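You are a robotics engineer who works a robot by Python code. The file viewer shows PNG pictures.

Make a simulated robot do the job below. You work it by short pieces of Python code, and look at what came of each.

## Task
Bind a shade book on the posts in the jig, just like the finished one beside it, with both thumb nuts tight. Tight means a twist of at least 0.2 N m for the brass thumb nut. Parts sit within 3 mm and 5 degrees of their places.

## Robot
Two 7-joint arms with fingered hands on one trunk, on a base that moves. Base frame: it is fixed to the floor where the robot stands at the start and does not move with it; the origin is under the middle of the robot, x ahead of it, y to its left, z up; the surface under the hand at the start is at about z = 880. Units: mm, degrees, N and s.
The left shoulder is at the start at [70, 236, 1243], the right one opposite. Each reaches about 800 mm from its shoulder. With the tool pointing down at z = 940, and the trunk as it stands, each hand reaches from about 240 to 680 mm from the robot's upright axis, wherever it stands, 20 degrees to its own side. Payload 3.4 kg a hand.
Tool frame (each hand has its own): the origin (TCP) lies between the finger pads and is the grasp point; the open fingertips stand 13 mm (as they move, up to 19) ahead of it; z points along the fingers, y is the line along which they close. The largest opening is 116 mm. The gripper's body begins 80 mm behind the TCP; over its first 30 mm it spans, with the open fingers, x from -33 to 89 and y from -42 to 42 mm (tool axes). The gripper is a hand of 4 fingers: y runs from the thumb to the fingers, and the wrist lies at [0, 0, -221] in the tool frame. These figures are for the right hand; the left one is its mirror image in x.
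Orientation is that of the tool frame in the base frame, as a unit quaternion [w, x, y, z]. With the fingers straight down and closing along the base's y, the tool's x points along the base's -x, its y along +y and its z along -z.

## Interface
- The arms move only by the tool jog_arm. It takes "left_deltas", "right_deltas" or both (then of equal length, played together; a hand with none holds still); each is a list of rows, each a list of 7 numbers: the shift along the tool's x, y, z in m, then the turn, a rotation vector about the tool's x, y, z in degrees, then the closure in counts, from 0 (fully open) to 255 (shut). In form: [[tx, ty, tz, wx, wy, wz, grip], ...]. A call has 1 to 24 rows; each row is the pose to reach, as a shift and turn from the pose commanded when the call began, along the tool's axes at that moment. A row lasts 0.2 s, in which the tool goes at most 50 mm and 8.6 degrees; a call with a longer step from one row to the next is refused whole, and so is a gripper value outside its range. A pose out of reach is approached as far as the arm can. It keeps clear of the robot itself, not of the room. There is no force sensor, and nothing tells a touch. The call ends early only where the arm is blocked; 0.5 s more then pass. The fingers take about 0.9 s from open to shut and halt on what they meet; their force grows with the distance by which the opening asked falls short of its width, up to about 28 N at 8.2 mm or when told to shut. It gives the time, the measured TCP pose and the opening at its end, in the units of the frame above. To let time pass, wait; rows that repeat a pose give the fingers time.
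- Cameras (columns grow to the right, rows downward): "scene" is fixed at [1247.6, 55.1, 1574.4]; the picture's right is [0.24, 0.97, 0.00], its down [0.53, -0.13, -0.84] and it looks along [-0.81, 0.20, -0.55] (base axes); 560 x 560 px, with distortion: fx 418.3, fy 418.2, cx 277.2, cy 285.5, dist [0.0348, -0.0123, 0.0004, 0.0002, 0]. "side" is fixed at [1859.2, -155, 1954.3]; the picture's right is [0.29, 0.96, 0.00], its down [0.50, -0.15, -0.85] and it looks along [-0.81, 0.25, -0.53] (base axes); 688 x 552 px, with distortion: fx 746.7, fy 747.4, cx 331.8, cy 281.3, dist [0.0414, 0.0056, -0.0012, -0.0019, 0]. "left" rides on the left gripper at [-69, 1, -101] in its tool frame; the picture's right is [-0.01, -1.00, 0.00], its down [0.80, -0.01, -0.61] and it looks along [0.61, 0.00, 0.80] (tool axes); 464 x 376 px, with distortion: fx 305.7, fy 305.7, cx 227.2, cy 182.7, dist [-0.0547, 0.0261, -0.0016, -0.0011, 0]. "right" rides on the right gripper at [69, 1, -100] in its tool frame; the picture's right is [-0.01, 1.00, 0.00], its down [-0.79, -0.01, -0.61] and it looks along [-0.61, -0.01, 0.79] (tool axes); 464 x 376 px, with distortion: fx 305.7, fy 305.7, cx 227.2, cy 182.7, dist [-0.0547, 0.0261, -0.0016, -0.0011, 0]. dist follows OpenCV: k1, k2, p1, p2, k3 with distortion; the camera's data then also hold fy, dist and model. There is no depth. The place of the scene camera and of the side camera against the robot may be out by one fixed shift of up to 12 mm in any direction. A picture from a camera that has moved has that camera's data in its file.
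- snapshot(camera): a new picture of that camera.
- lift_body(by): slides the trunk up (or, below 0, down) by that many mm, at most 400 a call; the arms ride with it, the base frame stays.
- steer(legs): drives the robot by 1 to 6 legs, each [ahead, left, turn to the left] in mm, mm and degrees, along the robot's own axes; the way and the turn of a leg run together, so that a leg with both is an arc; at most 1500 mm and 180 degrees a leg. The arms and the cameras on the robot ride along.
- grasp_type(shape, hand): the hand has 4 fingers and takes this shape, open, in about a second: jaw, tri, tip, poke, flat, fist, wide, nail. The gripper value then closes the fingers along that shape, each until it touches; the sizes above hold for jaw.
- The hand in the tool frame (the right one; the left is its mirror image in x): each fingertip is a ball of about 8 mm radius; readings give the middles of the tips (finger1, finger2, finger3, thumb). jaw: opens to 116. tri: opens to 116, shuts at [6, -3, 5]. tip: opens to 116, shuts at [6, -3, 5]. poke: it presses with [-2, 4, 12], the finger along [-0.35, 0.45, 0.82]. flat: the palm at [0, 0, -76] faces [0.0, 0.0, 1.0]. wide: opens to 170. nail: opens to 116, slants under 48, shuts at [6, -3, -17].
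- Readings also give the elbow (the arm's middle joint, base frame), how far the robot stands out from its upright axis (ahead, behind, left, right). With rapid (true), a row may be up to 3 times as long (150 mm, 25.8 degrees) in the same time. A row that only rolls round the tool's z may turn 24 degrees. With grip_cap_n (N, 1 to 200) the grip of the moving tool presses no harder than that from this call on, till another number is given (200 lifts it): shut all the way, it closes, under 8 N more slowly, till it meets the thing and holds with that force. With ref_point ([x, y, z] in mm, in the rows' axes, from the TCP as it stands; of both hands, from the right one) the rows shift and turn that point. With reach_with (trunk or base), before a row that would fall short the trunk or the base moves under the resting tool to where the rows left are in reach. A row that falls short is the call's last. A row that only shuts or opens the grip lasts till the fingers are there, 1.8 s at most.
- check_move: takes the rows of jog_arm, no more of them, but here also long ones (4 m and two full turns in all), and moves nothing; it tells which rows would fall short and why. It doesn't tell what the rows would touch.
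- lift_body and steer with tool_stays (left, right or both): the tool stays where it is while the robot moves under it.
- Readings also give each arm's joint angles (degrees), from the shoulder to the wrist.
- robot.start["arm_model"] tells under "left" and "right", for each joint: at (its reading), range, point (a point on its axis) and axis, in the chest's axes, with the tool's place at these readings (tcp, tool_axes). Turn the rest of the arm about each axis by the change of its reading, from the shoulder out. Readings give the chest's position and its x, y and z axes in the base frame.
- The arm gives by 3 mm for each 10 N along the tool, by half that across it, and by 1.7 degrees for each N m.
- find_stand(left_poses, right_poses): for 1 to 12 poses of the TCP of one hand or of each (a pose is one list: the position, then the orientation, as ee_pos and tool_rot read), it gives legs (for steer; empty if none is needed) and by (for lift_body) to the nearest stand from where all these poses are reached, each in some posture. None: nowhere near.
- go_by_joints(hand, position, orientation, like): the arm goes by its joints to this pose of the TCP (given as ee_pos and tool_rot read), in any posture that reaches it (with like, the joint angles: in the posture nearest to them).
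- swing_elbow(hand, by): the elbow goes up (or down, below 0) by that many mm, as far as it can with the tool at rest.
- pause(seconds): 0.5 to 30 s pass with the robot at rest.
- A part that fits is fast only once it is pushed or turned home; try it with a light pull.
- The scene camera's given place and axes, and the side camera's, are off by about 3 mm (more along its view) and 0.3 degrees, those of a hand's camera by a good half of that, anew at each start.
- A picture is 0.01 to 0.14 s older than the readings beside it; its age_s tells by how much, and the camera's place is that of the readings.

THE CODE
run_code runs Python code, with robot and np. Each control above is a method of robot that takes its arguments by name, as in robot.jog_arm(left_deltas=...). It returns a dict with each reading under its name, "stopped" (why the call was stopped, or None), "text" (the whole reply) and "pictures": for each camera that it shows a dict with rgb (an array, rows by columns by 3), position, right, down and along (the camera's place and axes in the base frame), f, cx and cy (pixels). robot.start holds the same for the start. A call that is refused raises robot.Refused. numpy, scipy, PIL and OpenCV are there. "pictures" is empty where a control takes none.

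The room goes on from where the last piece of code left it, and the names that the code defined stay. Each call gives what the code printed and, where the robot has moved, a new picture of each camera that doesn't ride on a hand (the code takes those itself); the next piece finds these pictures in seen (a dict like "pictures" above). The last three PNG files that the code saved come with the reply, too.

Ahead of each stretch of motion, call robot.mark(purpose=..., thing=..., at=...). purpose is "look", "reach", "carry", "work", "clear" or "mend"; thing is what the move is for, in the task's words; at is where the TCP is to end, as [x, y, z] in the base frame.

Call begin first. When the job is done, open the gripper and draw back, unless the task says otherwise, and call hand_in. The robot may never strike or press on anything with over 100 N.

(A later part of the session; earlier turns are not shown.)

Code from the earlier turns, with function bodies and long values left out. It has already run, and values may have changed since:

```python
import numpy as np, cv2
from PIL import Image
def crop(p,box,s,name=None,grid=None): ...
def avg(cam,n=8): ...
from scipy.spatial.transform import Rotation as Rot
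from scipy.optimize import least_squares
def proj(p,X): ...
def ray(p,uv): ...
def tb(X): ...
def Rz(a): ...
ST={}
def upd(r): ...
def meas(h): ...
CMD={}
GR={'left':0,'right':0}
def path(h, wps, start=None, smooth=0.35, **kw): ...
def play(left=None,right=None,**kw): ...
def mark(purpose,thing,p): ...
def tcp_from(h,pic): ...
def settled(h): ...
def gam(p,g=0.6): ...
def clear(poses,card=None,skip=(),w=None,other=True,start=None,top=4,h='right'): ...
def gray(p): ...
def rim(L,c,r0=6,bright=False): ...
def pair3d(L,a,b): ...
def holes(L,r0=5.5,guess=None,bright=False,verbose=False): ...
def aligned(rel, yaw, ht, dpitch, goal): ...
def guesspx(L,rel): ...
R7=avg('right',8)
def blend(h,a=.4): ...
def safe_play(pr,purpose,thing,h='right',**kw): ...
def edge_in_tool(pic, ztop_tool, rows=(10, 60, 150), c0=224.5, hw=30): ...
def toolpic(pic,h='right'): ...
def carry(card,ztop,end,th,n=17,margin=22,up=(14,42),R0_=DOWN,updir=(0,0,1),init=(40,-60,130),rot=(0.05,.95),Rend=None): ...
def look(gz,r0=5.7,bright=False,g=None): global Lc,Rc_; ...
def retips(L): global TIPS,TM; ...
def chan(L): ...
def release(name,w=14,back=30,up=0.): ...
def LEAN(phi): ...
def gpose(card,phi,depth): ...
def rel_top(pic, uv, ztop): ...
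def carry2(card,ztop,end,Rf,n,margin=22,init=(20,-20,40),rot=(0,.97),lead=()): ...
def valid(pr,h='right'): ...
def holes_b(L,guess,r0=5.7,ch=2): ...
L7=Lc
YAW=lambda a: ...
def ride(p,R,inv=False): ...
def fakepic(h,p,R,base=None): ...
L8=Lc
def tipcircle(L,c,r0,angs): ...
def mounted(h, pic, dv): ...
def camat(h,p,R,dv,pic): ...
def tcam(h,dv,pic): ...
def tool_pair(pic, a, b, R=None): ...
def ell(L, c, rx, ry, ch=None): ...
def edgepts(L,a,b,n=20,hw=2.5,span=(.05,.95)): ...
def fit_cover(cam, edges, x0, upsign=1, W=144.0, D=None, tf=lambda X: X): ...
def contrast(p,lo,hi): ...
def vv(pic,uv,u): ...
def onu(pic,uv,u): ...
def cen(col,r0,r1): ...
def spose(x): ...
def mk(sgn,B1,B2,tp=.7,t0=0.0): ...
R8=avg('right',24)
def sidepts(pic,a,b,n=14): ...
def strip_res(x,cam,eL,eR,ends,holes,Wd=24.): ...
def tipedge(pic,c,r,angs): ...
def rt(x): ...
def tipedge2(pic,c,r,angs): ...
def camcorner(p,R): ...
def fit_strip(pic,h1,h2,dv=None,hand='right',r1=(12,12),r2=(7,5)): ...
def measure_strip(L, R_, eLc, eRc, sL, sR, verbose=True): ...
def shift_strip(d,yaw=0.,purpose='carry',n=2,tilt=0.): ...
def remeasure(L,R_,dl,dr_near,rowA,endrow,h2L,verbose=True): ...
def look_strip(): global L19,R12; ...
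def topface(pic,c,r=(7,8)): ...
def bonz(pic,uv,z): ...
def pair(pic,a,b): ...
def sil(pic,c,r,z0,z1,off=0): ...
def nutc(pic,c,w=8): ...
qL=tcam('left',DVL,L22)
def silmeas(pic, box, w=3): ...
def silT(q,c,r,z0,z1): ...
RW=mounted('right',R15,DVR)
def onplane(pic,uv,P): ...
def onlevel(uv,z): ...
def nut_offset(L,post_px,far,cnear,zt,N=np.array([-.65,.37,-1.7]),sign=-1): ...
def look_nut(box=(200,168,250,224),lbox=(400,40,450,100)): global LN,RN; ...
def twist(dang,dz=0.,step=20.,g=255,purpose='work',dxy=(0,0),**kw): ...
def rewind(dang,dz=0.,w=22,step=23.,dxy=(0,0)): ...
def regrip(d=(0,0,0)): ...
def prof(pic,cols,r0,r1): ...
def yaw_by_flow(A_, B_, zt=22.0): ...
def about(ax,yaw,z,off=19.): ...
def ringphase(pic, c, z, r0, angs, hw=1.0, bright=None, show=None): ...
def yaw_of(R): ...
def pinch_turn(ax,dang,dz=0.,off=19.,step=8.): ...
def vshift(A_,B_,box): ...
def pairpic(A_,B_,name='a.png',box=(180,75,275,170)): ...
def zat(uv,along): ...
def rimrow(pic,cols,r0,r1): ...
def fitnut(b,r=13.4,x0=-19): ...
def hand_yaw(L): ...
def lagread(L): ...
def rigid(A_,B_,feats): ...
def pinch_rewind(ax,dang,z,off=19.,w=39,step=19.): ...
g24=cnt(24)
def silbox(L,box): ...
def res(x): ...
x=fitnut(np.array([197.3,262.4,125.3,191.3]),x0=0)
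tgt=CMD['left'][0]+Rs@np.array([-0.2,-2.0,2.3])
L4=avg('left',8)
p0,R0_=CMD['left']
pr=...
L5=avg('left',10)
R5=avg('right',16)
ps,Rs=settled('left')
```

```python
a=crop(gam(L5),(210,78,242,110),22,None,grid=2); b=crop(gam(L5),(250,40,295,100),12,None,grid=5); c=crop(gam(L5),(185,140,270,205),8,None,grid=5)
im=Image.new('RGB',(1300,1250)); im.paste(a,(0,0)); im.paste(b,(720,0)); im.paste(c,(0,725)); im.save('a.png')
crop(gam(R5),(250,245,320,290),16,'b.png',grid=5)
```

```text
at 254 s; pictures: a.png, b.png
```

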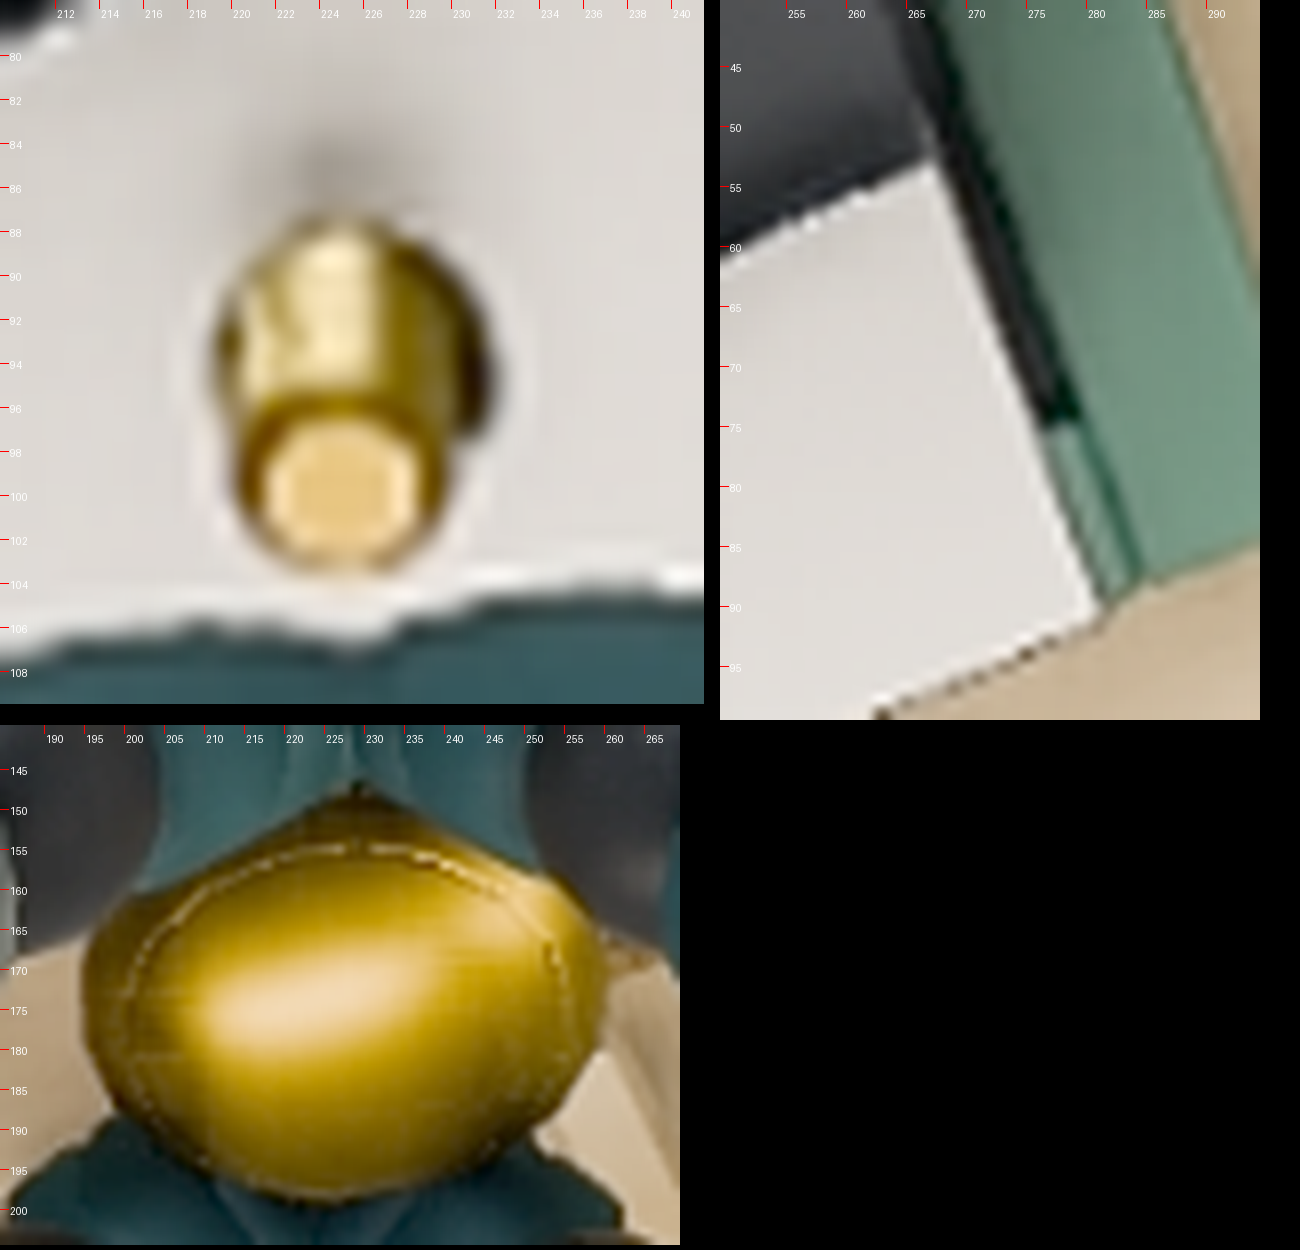

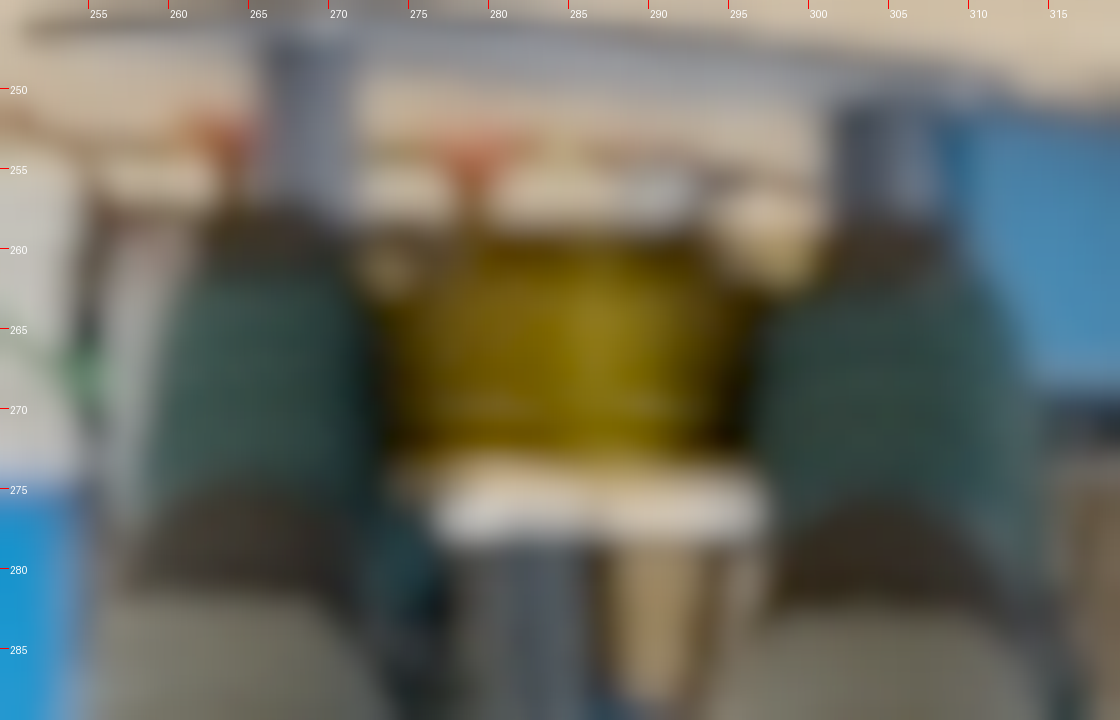

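```python
def lz(L,uv,z):
    p,R=tcp_from('left',L); o,d=ray(qL,np.array(uv,float)); o=p+R@o; d=R@d; return o+d*(z-o[2])/d[2]
for dz in (-1,0,1):
    P2=lz(L5,(225.0,99.8),946+dz); C1=lz(L5,(267.5,52.6),936.5+dz); C2=lz(L5,(281.5,90.8),936.5+dz); C0=lz(L5,(66,147.7),936.5+dz)
    print(dz,P2,C1,C2,C0,np.linalg.norm(C1-C0),np.linalg.norm(C1-C2),'post-C1',P2-C1)
P2=lz(L5,(225.0,99.8),946); C1=lz(L5,(267.5,52.6),936.5); C2=lz(L5,(281.5,90.8),936.5); C0=lz(L5,(66,147.7),936.5)
# held nut: columns and far edge
s=least_squares(lambda x:(silT(qL,x[:2],13.4,x[2]+12.5,x[2])-np.array([194.6,260.3,0,199.2]))[[0,1,3]],[0,0,-2],diff_step=1e-4); print(s.x)
s1=least_squares(lambda x:(silT(qL,x[:2],13.4,x[2]+12.5,x[2])-np.array([191,257,0,196]))[[0,1,3]],[0,0,-2],diff_step=1e-4); print('nut1',s1.x)
for z in(-1.7,-2.2,-2.7,-3.2):
    s=least_squares(lambda x:(silT(qL,x[:2],13.4,z+12.5,z)-np.array([194.6,260.3,0,199.2]))[[0,1,3]],[0,0],diff_step=1e-4); print(z,s.x,s.fun)
print(Rs.T@(P2-ps), ps)
cr=tb(RW['position']); print(cr, onplane(RW,(285.9,206.5),P2), onplane(RW,(285,259.3),ps),onplane(RW,(285,274.5),ps))
```

```text
-1 [589.06 236.99 945.  ] [577.27 268.45 935.5 ] [601.37 268.5  935.5 ] [578.01 122.22 935.5 ] 146.23923349688903 24.09573324797939 post-C1 [ 11.79 -31.46   9.5 ]
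0 [588.69 237.17 946.  ] [576.99 268.45 936.5 ] [600.95 268.49 936.5 ] [577.73 123.03 936.5 ] 145.4181642180595 23.960446253869083 post-C1 [ 11.7  -31.28   9.5 ]
1 [588.32 237.35 947.  ] [576.71 268.44 937.5 ] [600.53 268.49 937.5 ] [577.44 123.85 937.5 ] 144.59709493923 23.82515925975889 post-C1 [ 11.61 -31.09   9.5 ]
[ 1.05 -0.92 -2.3 ]
nut1 [-0.4   0.49 -1.88]
-1.7 [ 1.54 -0.93] [ 0.2  -0.2  -0.04]
-2.2 [ 1.13 -0.92] [ 0.04 -0.04 -0.01]
-2.7 [ 0.72 -0.92] [-0.14  0.14  0.03]
-3.2 [ 0.31 -0.91] [-0.31  0.31  0.06]
[-3.58  0.53 66.04] [ 592.28  236.25 1012.04]
[ 412.37  -24.69 1021.18] [589.02 236.95 948.17] [ 593.02  235.74 1001.72] [ 593.67  235.29 1016.37]
at 254 s; pictures: none, as the robot has not moved
```

```python
N2=np.array([1.05,-.92,-2.3]); P2=lz(L5,(225.0,99.8),946.7); C1=lz(L5,(267.5,52.6),937.2); dPC=P2-C1; lat2=np.array([.83,-.56,0])
tgt=CMD['left'][0]+np.array([-4.9,.7,0]); tgt[2]=967.5
pr=path('left',[(tgt+[0,0,20],YAW(155),255),(tgt,YAW(155),255)],vmax=18)
safe_play(pr,'carry','brass thumb nut',h='left')
L6=avg('left',10); R6=avg('right',20); ps,Rs=settled('left'); print(ps,ps-CMD['left'][0],ST['left_fingertips'])
a=crop(gam(L6),(100,0,380,210),4,None,grid=10); b=crop(gam(R6),(258,185,314,241),14,None,grid=5)
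im=Image.new('RGB',(1910,840)); im.paste(a,(0,0)); im.paste(b,(1125,0)); im.save('a.png')
```

```text
left at [588.72 234.59 968.1 ] err [-1.38 -2.11  0.6 ] roterr [-0.17  0.19 -0.16] open 0.3 q [90.2, 41.5, -101.7, 112.0, -94.2, 79.1, 149.5] t 254.9
[589.03 237.33 966.66] [-1.07  0.63 -0.84] [[-19.3, 1.8, 1.2], [19.0, 4.2, 4.0], [18.6, -2.0, 2.8], [-18.5, -4.2, 1.9]]
at 255 s; pictures: scene, side, a.png
```

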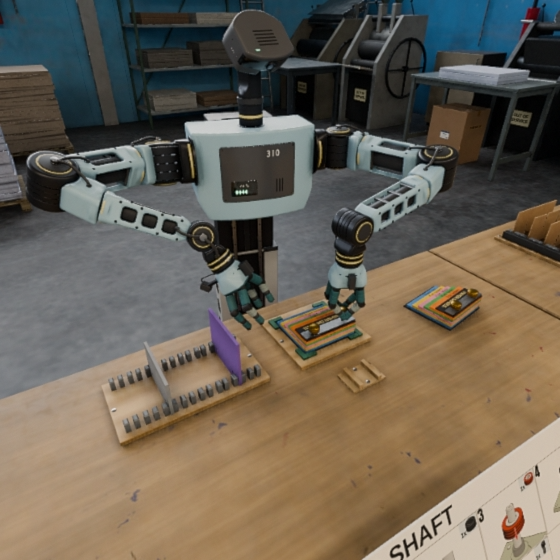

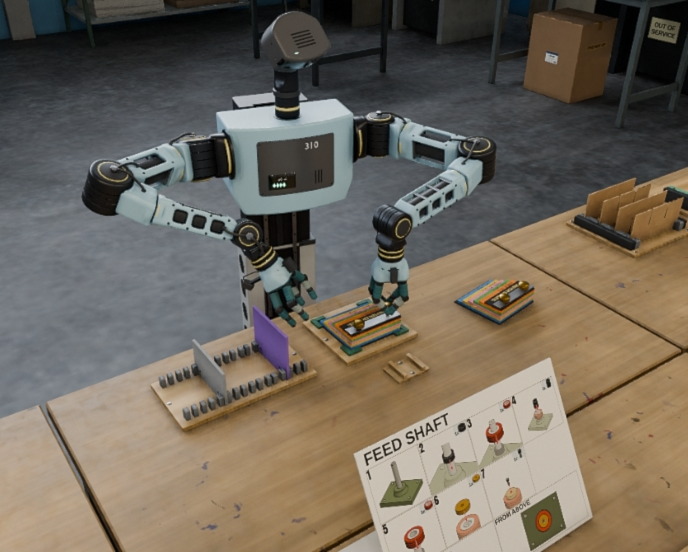

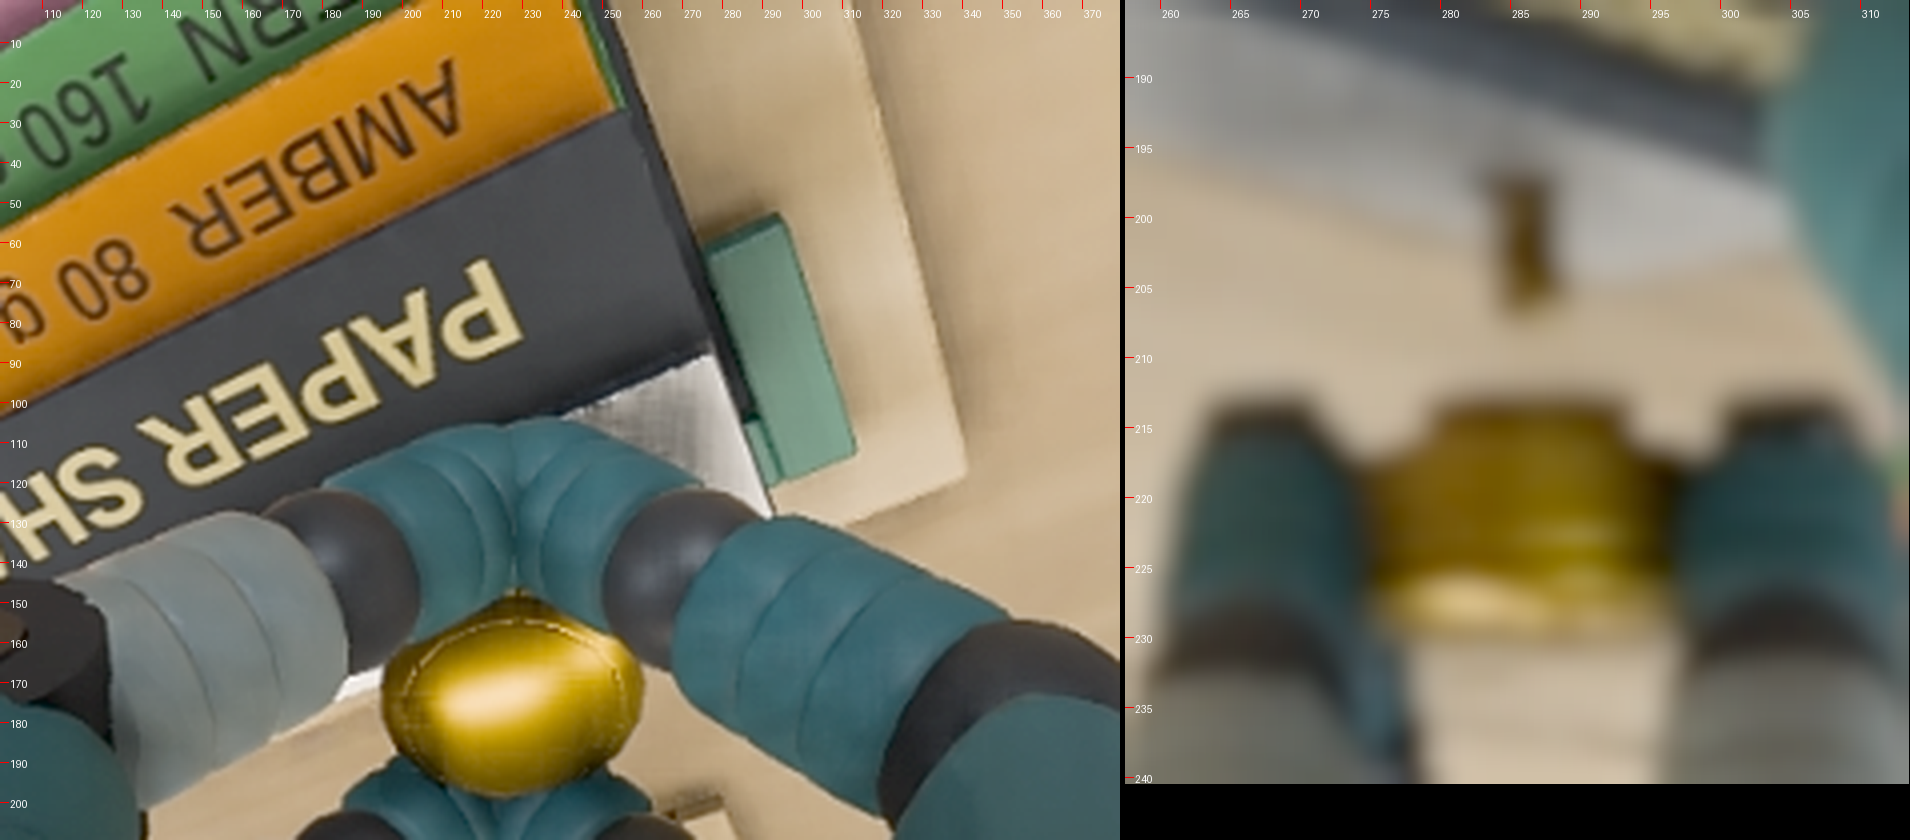

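```python
import cv2
def ortho(L,z,u0=520,u1=610,v0=150,v1=280,res=.25):
    p,R=tcp_from('left',L); U,V=np.meshgrid(np.arange(u0,u1,res),np.arange(v0,v1,res),indexing='ij')
    X=(np.c_[U.ravel(),V.ravel(),np.full(U.size,z)]-p)@R
    uv=np.array(proj(qL,X)).reshape(U.shape+(2,)).astype(np.float32)
    return cv2.remap(gam(L)['rgb'],uv[...,0],uv[...,1],cv2.INTER_CUBIC)
def match(LA_,LB_,z,box):
    A=ortho(LA_,z).astype(np.float32).mean(2); B=ortho(LB_,z).astype(np.float32).mean(2)
    i0,i1,j0,j1=[int(x) for x in ((box[0]-520)*4,(box[1]-520)*4,(box[2]-150)*4,(box[3]-150)*4)]
    m=cv2.matchTemplate(B[i0-20:i1+20,j0-20:j1+20],A[i0:i1,j0:j1],cv2.TM_CCOEFF_NORMED); i,j=np.unravel_index(m.argmax(),m.shape)
    f=lambda a,b,c:.5*(a-c)/(a-2*b+c)
    return np.array([(i-20+f(*m[i-1:i+2,j]))/4,(j-20+f(*m[i,j-1:j+2]))/4]),round(float(m.max()),3)
Image.fromarray(np.concatenate([ortho(L5,933.2),ortho(L6,933.2)],1)).resize((2080,720)).save('a.png')
crop(gam(L6),(255,75,300,130),14,'b.png',grid=5)
for z in (932.2,933.2,934.2): print(z,match(L5,L6,z,(552,569,228,250)),match(L5,L6,z,(552,569,190,215)))
```

```text
932.2 (array([-0.32,  0.06]), 0.984) (array([-0.35,  0.15]), 0.956)
933.2 (array([-0.41,  0.12]), 0.975) (array([-0.46,  0.23]), 0.963)
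934.2 (array([-0.5 ,  0.18]), 0.985) (array([-0.55,  0.37]), 0.957)
at 255 s; pictures: b.png
```

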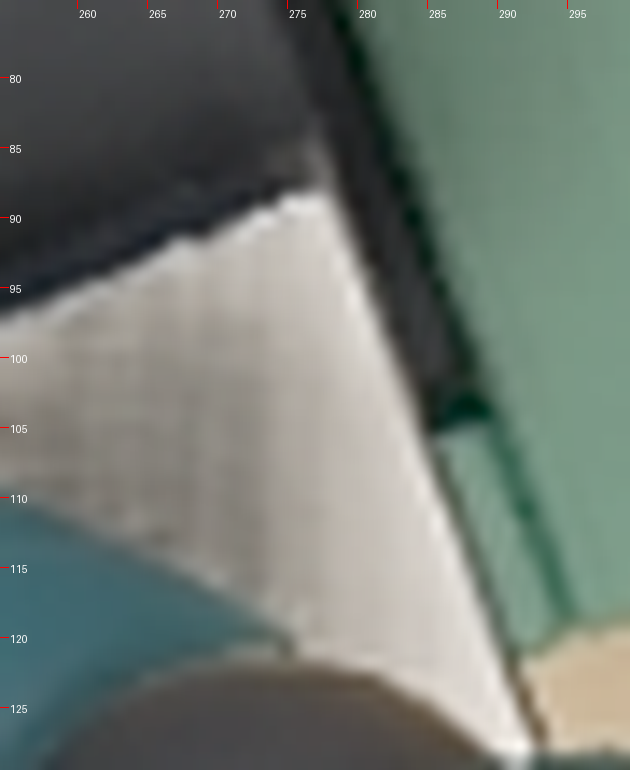

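```python
N2=np.array([-.35,-.92,-3.8])
def look2():
    global L7,R7,ps,Rs
    L7=avg('left',10); R7=avg('right',20); ps,Rs=settled('left')
    d,q=match(L5,L7,933.2,(552,569,228,250)); Pn=P2+np.r_[d,0]
    print('tcp',ps,'err',ps-CMD['left'][0],'match',d,q,'post in tool',Rs.T@(Pn-ps),'nut',N2,ST['left_fingertips'])
    a=crop(gam(L7),(180,135,275,210),9,None,grid=5); b=crop(gam(R7),(258,185,314,241),14,None,grid=5)
    im=Image.new('RGB',(1660,790)); im.paste(a,(0,0)); im.paste(b,(870,0)); im.save('a.png')
tgt=CMD['left'][0]+np.array([-.7,-1.4,-5.5])
safe_play([(tgt,YAW(155),255)],'carry','brass thumb nut',h='left'); look2()
```

```text
left at [588.06 235.52 962.4 ] err [-1.34  0.22  0.4 ] roterr [-0.07  0.15 -0.28] open 0.3 q [89.6, 41.1, -102.1, 112.0, -95.0, 78.6, 150.0] t 255.6
tcp [586.46 236.19 961.48] err [-2.94  0.89 -0.52] match [-1.09  0.28] 0.976 post in tool [ 0.22 -1.66 14.77] nut [-0.35 -0.92 -3.8 ] [[-19.3, 1.8, 1.2], [19.0, 4.2, 4.0], [18.6, -2.0, 2.8], [-18.5, -4.2, 1.9]]
at 256 s; pictures: scene, side, a.png
```

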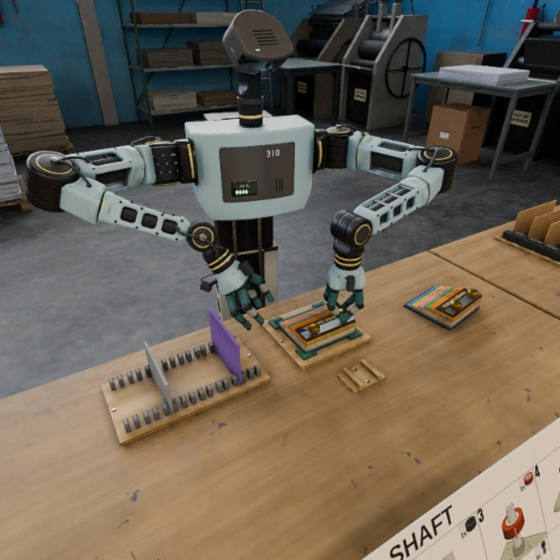

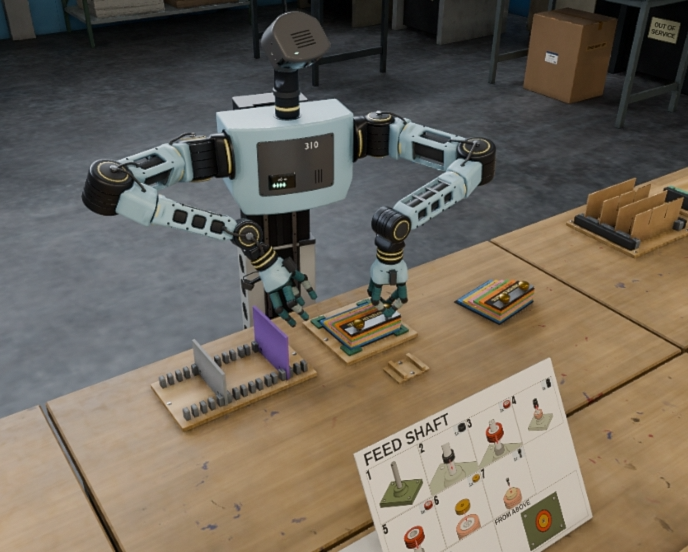

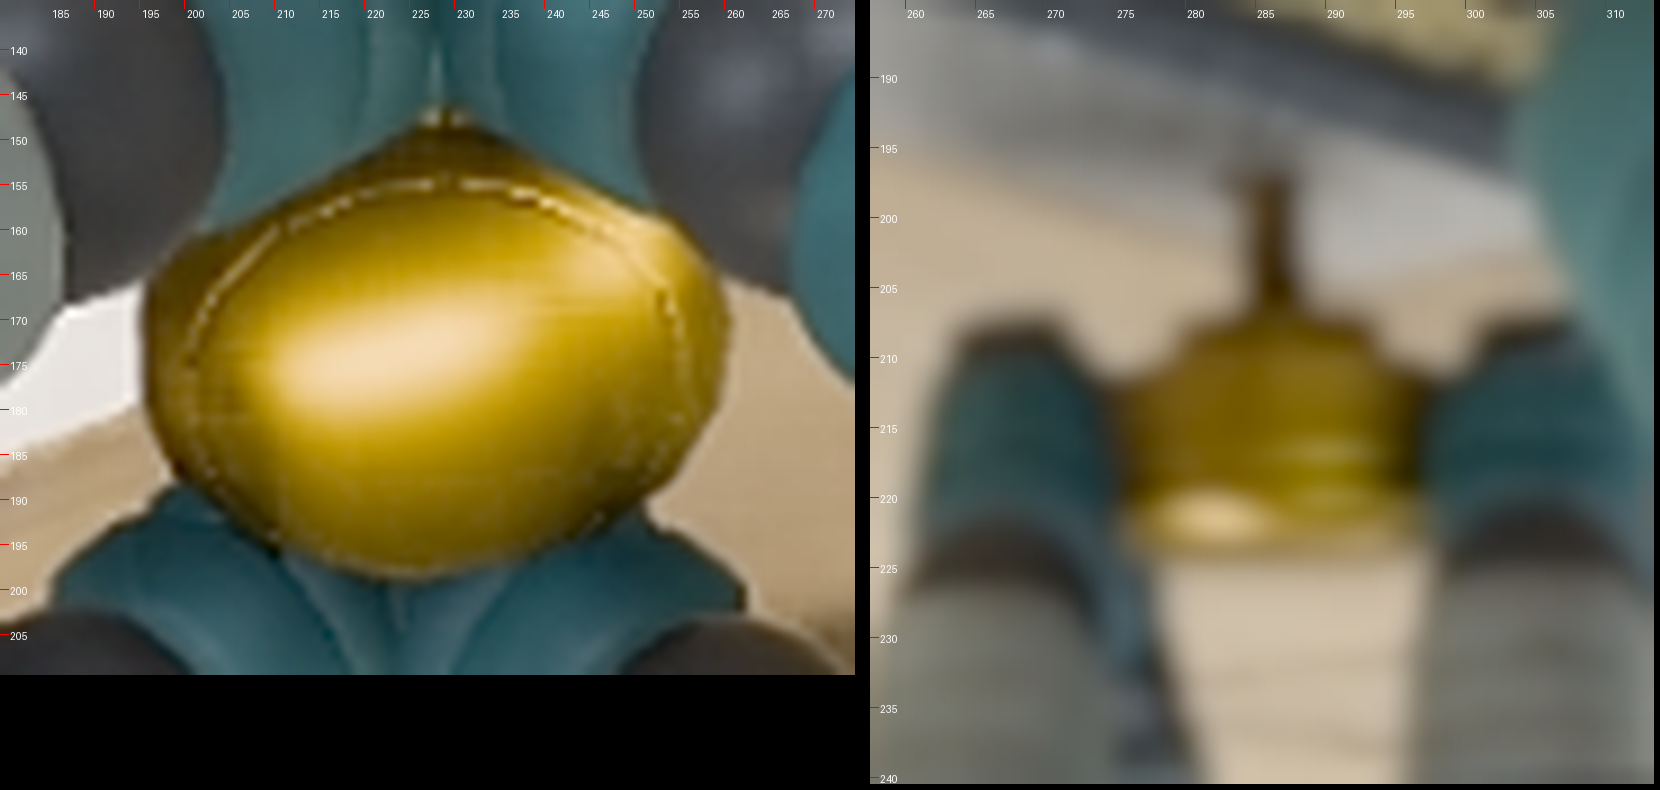

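```python
p0=CMD['left'][0]
safe_play([(p0+[.2,.3,-2.2],YAW(155),255),(p0+[.2,.3,-4.4],YAW(155),255),(p0+[.2,.3,-6.2],YAW(155),255)],'carry','brass thumb nut',h='left'); look2()
```

```text
left at [587.2  234.74 955.8 ] err [-2.4  -0.86  0.  ] roterr [-0.17  0.19 -0.16] open 0.3 q [88.9, 41.1, -102.5, 111.8, -95.7, 77.9, 150.0] t 256.8
tcp [585.85 237.1  954.84] err [-3.75  1.5  -0.96] match [-1.81  0.54] 0.953 post in tool [ 0.4  -1.    8.13] nut [-0.35 -0.92 -3.8 ] [[-19.3, 1.8, 1.2], [19.0, 4.2, 4.0], [18.6, -2.0, 2.8], [-19.2, -4.4, 2.1]]
at 257 s; pictures: scene, side, a.png
```

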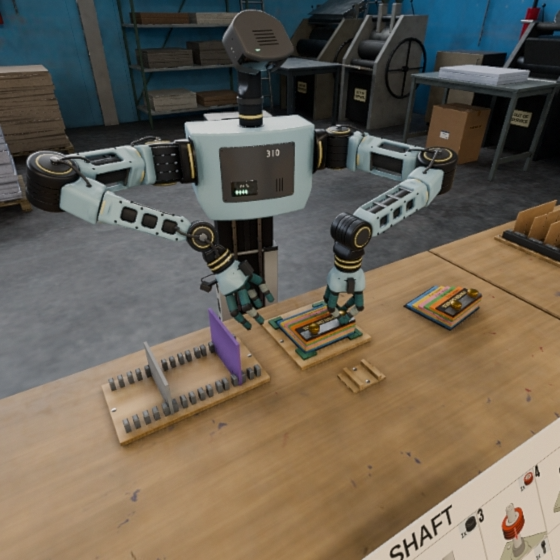

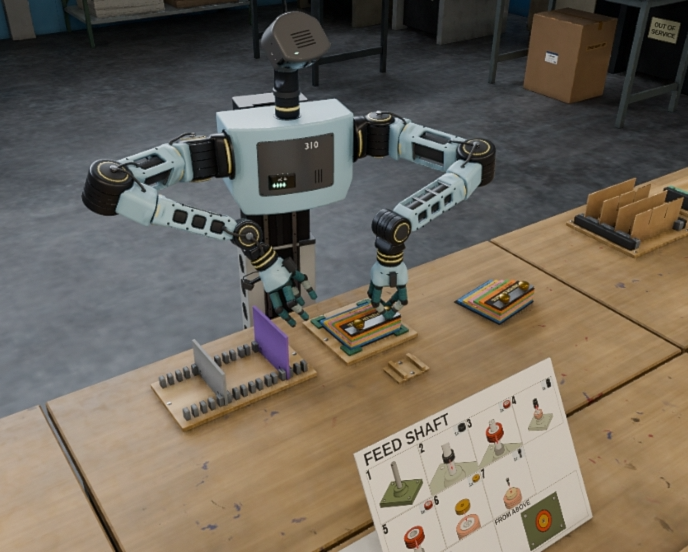

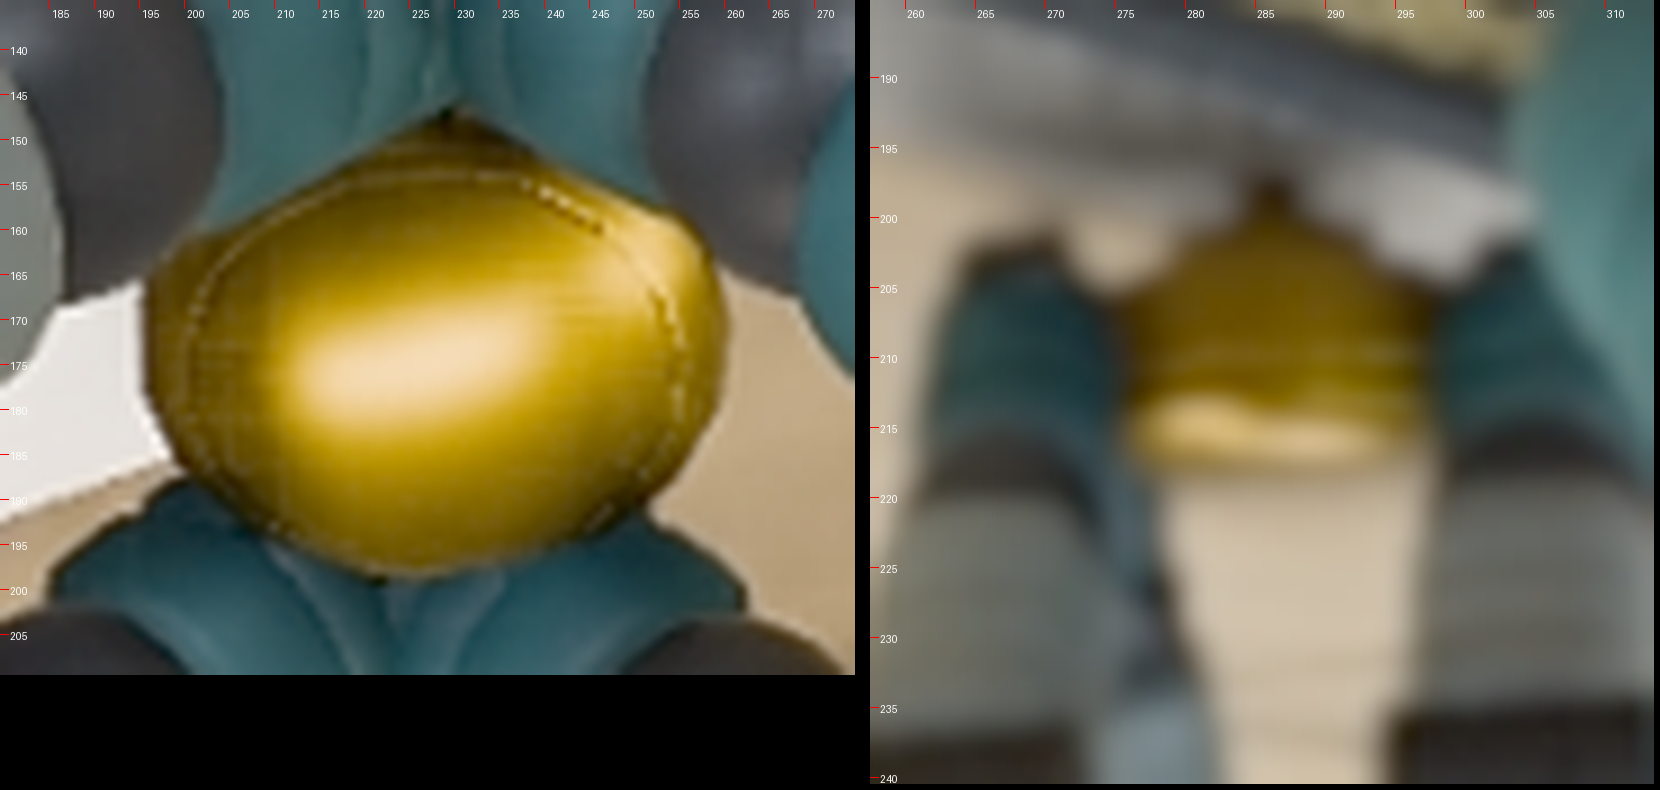

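```python
r=twist(-315,-2.0,step=22,dxy=(.5,.5))
def look3(box=(258,185,314,241),lbox=(180,120,275,210)):
    global L8,R8,ps,Rs
    L8=avg('left',10); R8=avg('right',20); ps,Rs=settled('left')
    print('tcp',ps,'cmd',CMD['left'][0],ST['left_fingertips'])
    a=crop(gam(L8),lbox,9,None,grid=5); b=crop(gam(R8),box,14,None,grid=5)
    im=Image.new('RGB',(a.width+b.width+10,max(a.height,b.height))); im.paste(a,(0,0)); im.paste(b,(a.width+10,0)); im.save('a.png')
look3(); TURN2=315
```

```text
None at [586.88 234.73 954.6 ] err [-3.22 -1.37  0.8 ] roterr [ 0.11  0.   -0.28] open 0.3 q [95.0, 39.9, -108.7, 112.0, -92.3, 74.1, -164.7] t 260.5
tcp [586.24 235.74 953.24] cmd [590.1 236.1 953.8] [[-18.5, 1.5, 2.1], [19.0, 4.2, 4.0], [18.6, -2.0, 2.8], [-19.0, -2.9, 1.6]]
at 261 s; pictures: scene, side, a.png
```

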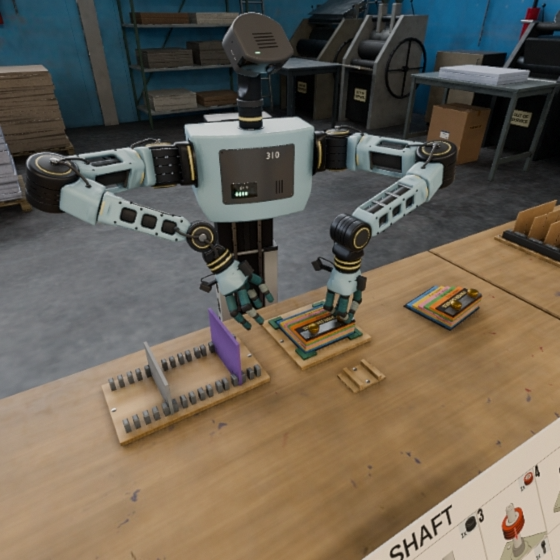

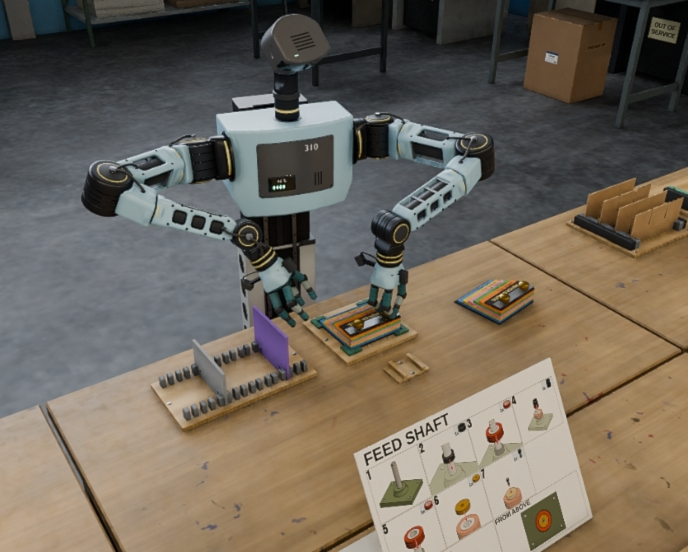

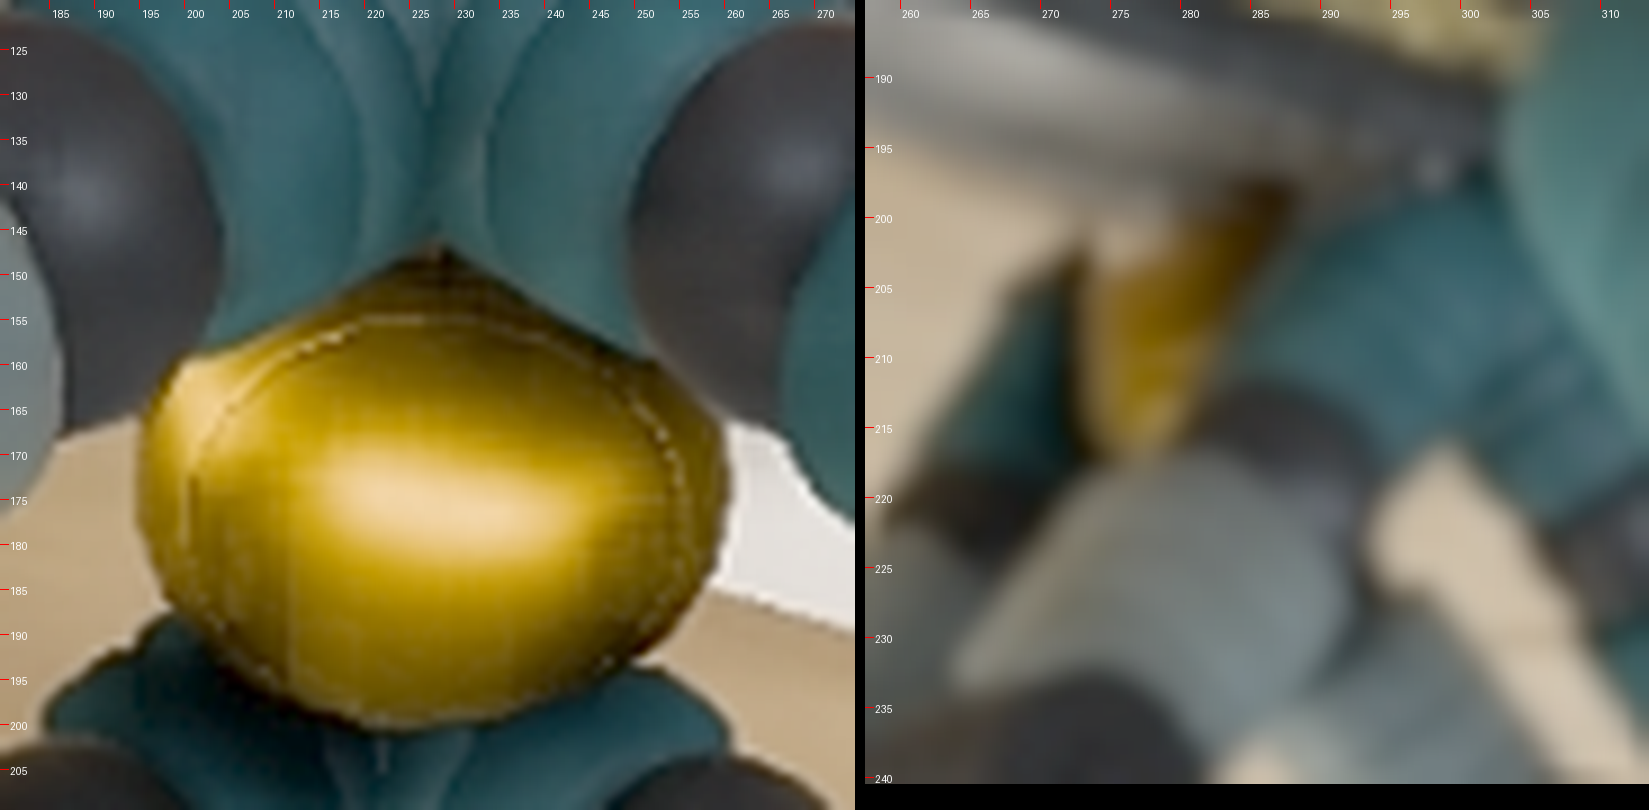

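```python
rewind(320,4.5); look3()
```

```text
None at [588.83 236.33 957.3 ] err [-1.27  0.23 -1.  ] roterr [0.18 0.18 0.12] open 23.1 q [90.7, 40.7, -103.6, 111.5, -94.4, 77.7, 155.2] t 264.2
tcp [588.62 236.04 956.31] cmd [590.1 236.1 958.3] [[-18.5, 18.9, 3.7], [18.5, 19.3, 5.2], [18.7, -18.5, 4.2], [-19.1, -18.5, 3.7]]
at 264 s; pictures: scene, side, a.png
```

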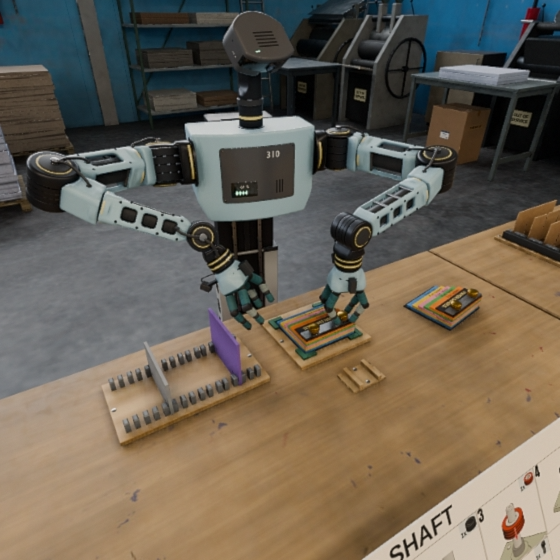

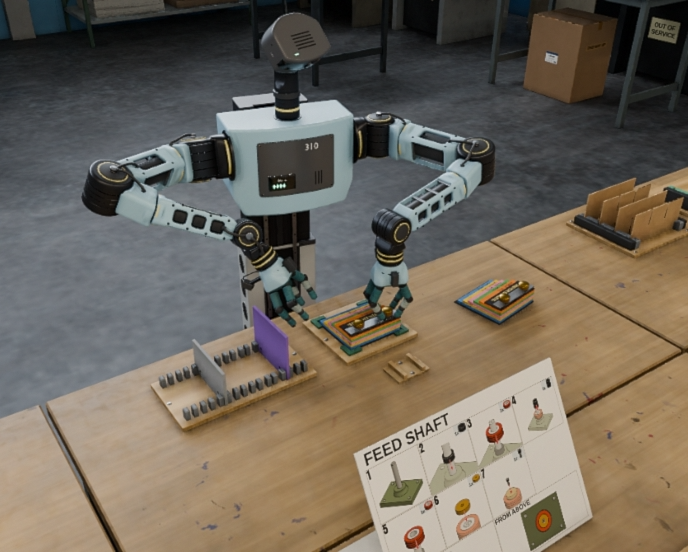

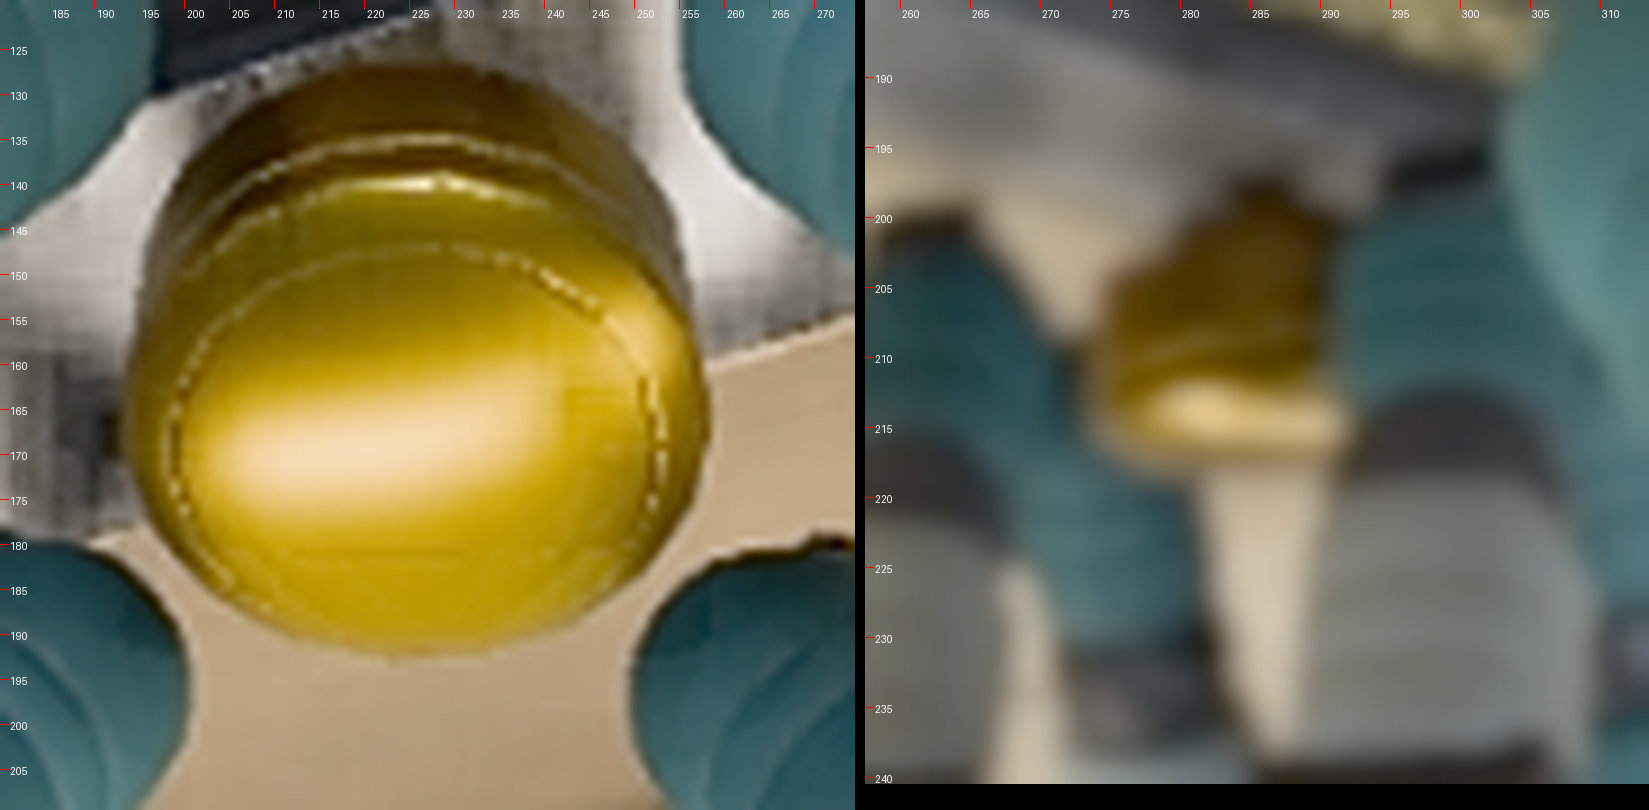

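```python
print(fitnut(np.array([193,258.5,126,192.5]),x0=0)); RQ=[R8]
regrip((-.5,.2,-1)); LA=avg('left',10); print(ST['left_fingertips'])
twist(-320,-1.1,step=22); LB=avg('left',10); print(ST['left_fingertips']); TURN2+=320
pairpic(LA,LB,box=(180,135,275,215))
```

```text
[-1.02 -0.21 -0.23 12.61]
left at [587.67 235.95 957.  ] err [-1.93 -0.35 -0.3 ] roterr [ 0.18  0.18 -0.11] open 9.0 q [90.6, 40.8, -103.7, 111.7, -94.5, 77.6, 155.1] t 265.0
[[-19.1, 12.4, 4.5], [19.6, 10.7, 5.4], [19.3, -10.6, 4.8], [-19.1, -12.3, 3.8]]
None at [588.1  234.26 955.9 ] err [-1.5  -2.04 -0.3 ] roterr [-0.12  0.11 -0.28] open 0.0 q [94.4, 39.8, -108.3, 111.5, -92.5, 74.1, -164.8] t 268.9
[[-19.0, 4.5, 2.9], [18.9, 2.7, 3.6], [18.8, -2.6, 3.8], [-18.0, -1.5, 1.1]]
at 269 s; pictures: scene, side, a.png
```

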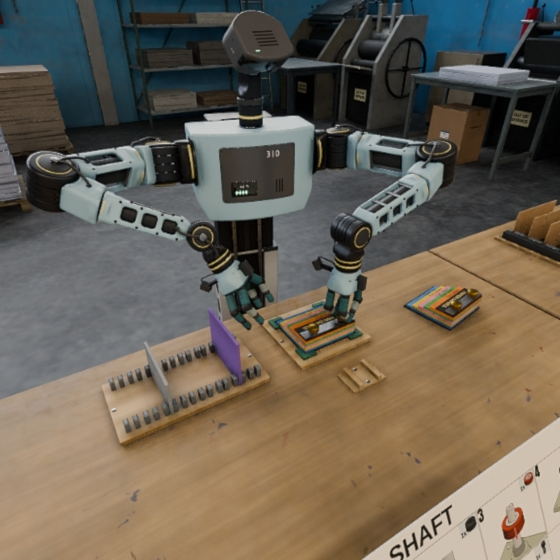

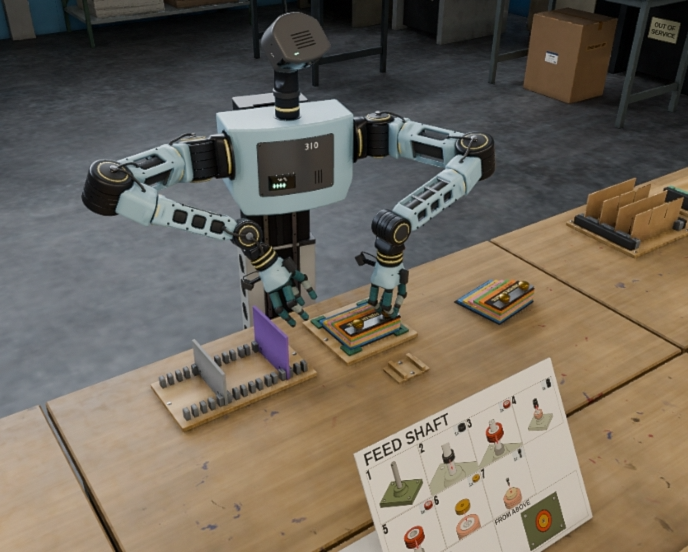

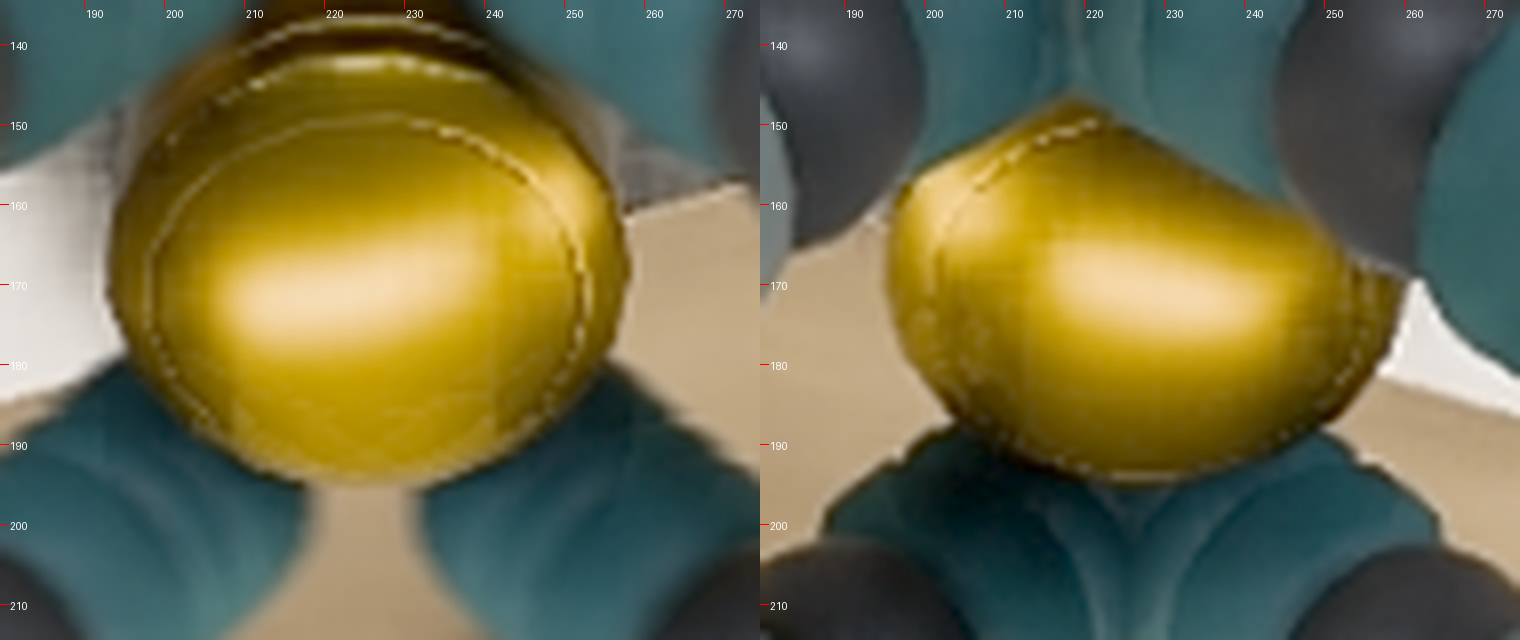

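```python
def qstroke(dang=-320,dz=-1.4,step=22,dxy=(0,0),nclose=1):
    pl,Rl=CMD['left']; n=int(np.ceil(abs(dang)/step)); w=np.ones(n+1); w[0]=.55; w[-1]=.45; t=np.cumsum(w)/w.sum()
    pe=pl+np.array([dxy[0],dxy[1],dz]); mark('work','brass thumb nut',pe)
    rows=[[0.]*6+[255]]*nclose+[[float(x) for x in Rl.T@((pe-pl)*(.4+.6*s))/1000]+[0.,0.,float(-dang*s),255] for s in t]
    r=upd(robot.jog_arm(left_deltas=rows)); CMD['left']=(pe,Rz(dang)@Rl); GR['left']=255
    p,R=meas('left'); print(r['stopped'],'at',p,'err',p-pe,'roterr',np.degrees(Rot.from_matrix(R@CMD['left'][1].T).as_rotvec()),'tips',ST['left_fingertips'],'j7',ST['left_joint angles'][-1],'t',ST['t']); return r
rewind(320,.8); look3(); RQ.append(R8); LA=L8
```

```text
None at [587.33 235.85 956.3 ] err [-2.27 -0.45 -0.7 ] roterr [-0.04 -0.11  0.12] open 22.4 q [89.8, 41.0, -102.9, 111.9, -95.3, 77.9, 155.4] t 273.3
tcp [587.18 237.51 955.67] cmd [589.6 236.3 957. ] [[-19.1, 19.2, 4.7], [19.3, 19.5, 4.5], [19.3, -19.5, 5.0], [-18.8, -18.5, 5.3]]
at 273 s; pictures: scene, side, a.png
```

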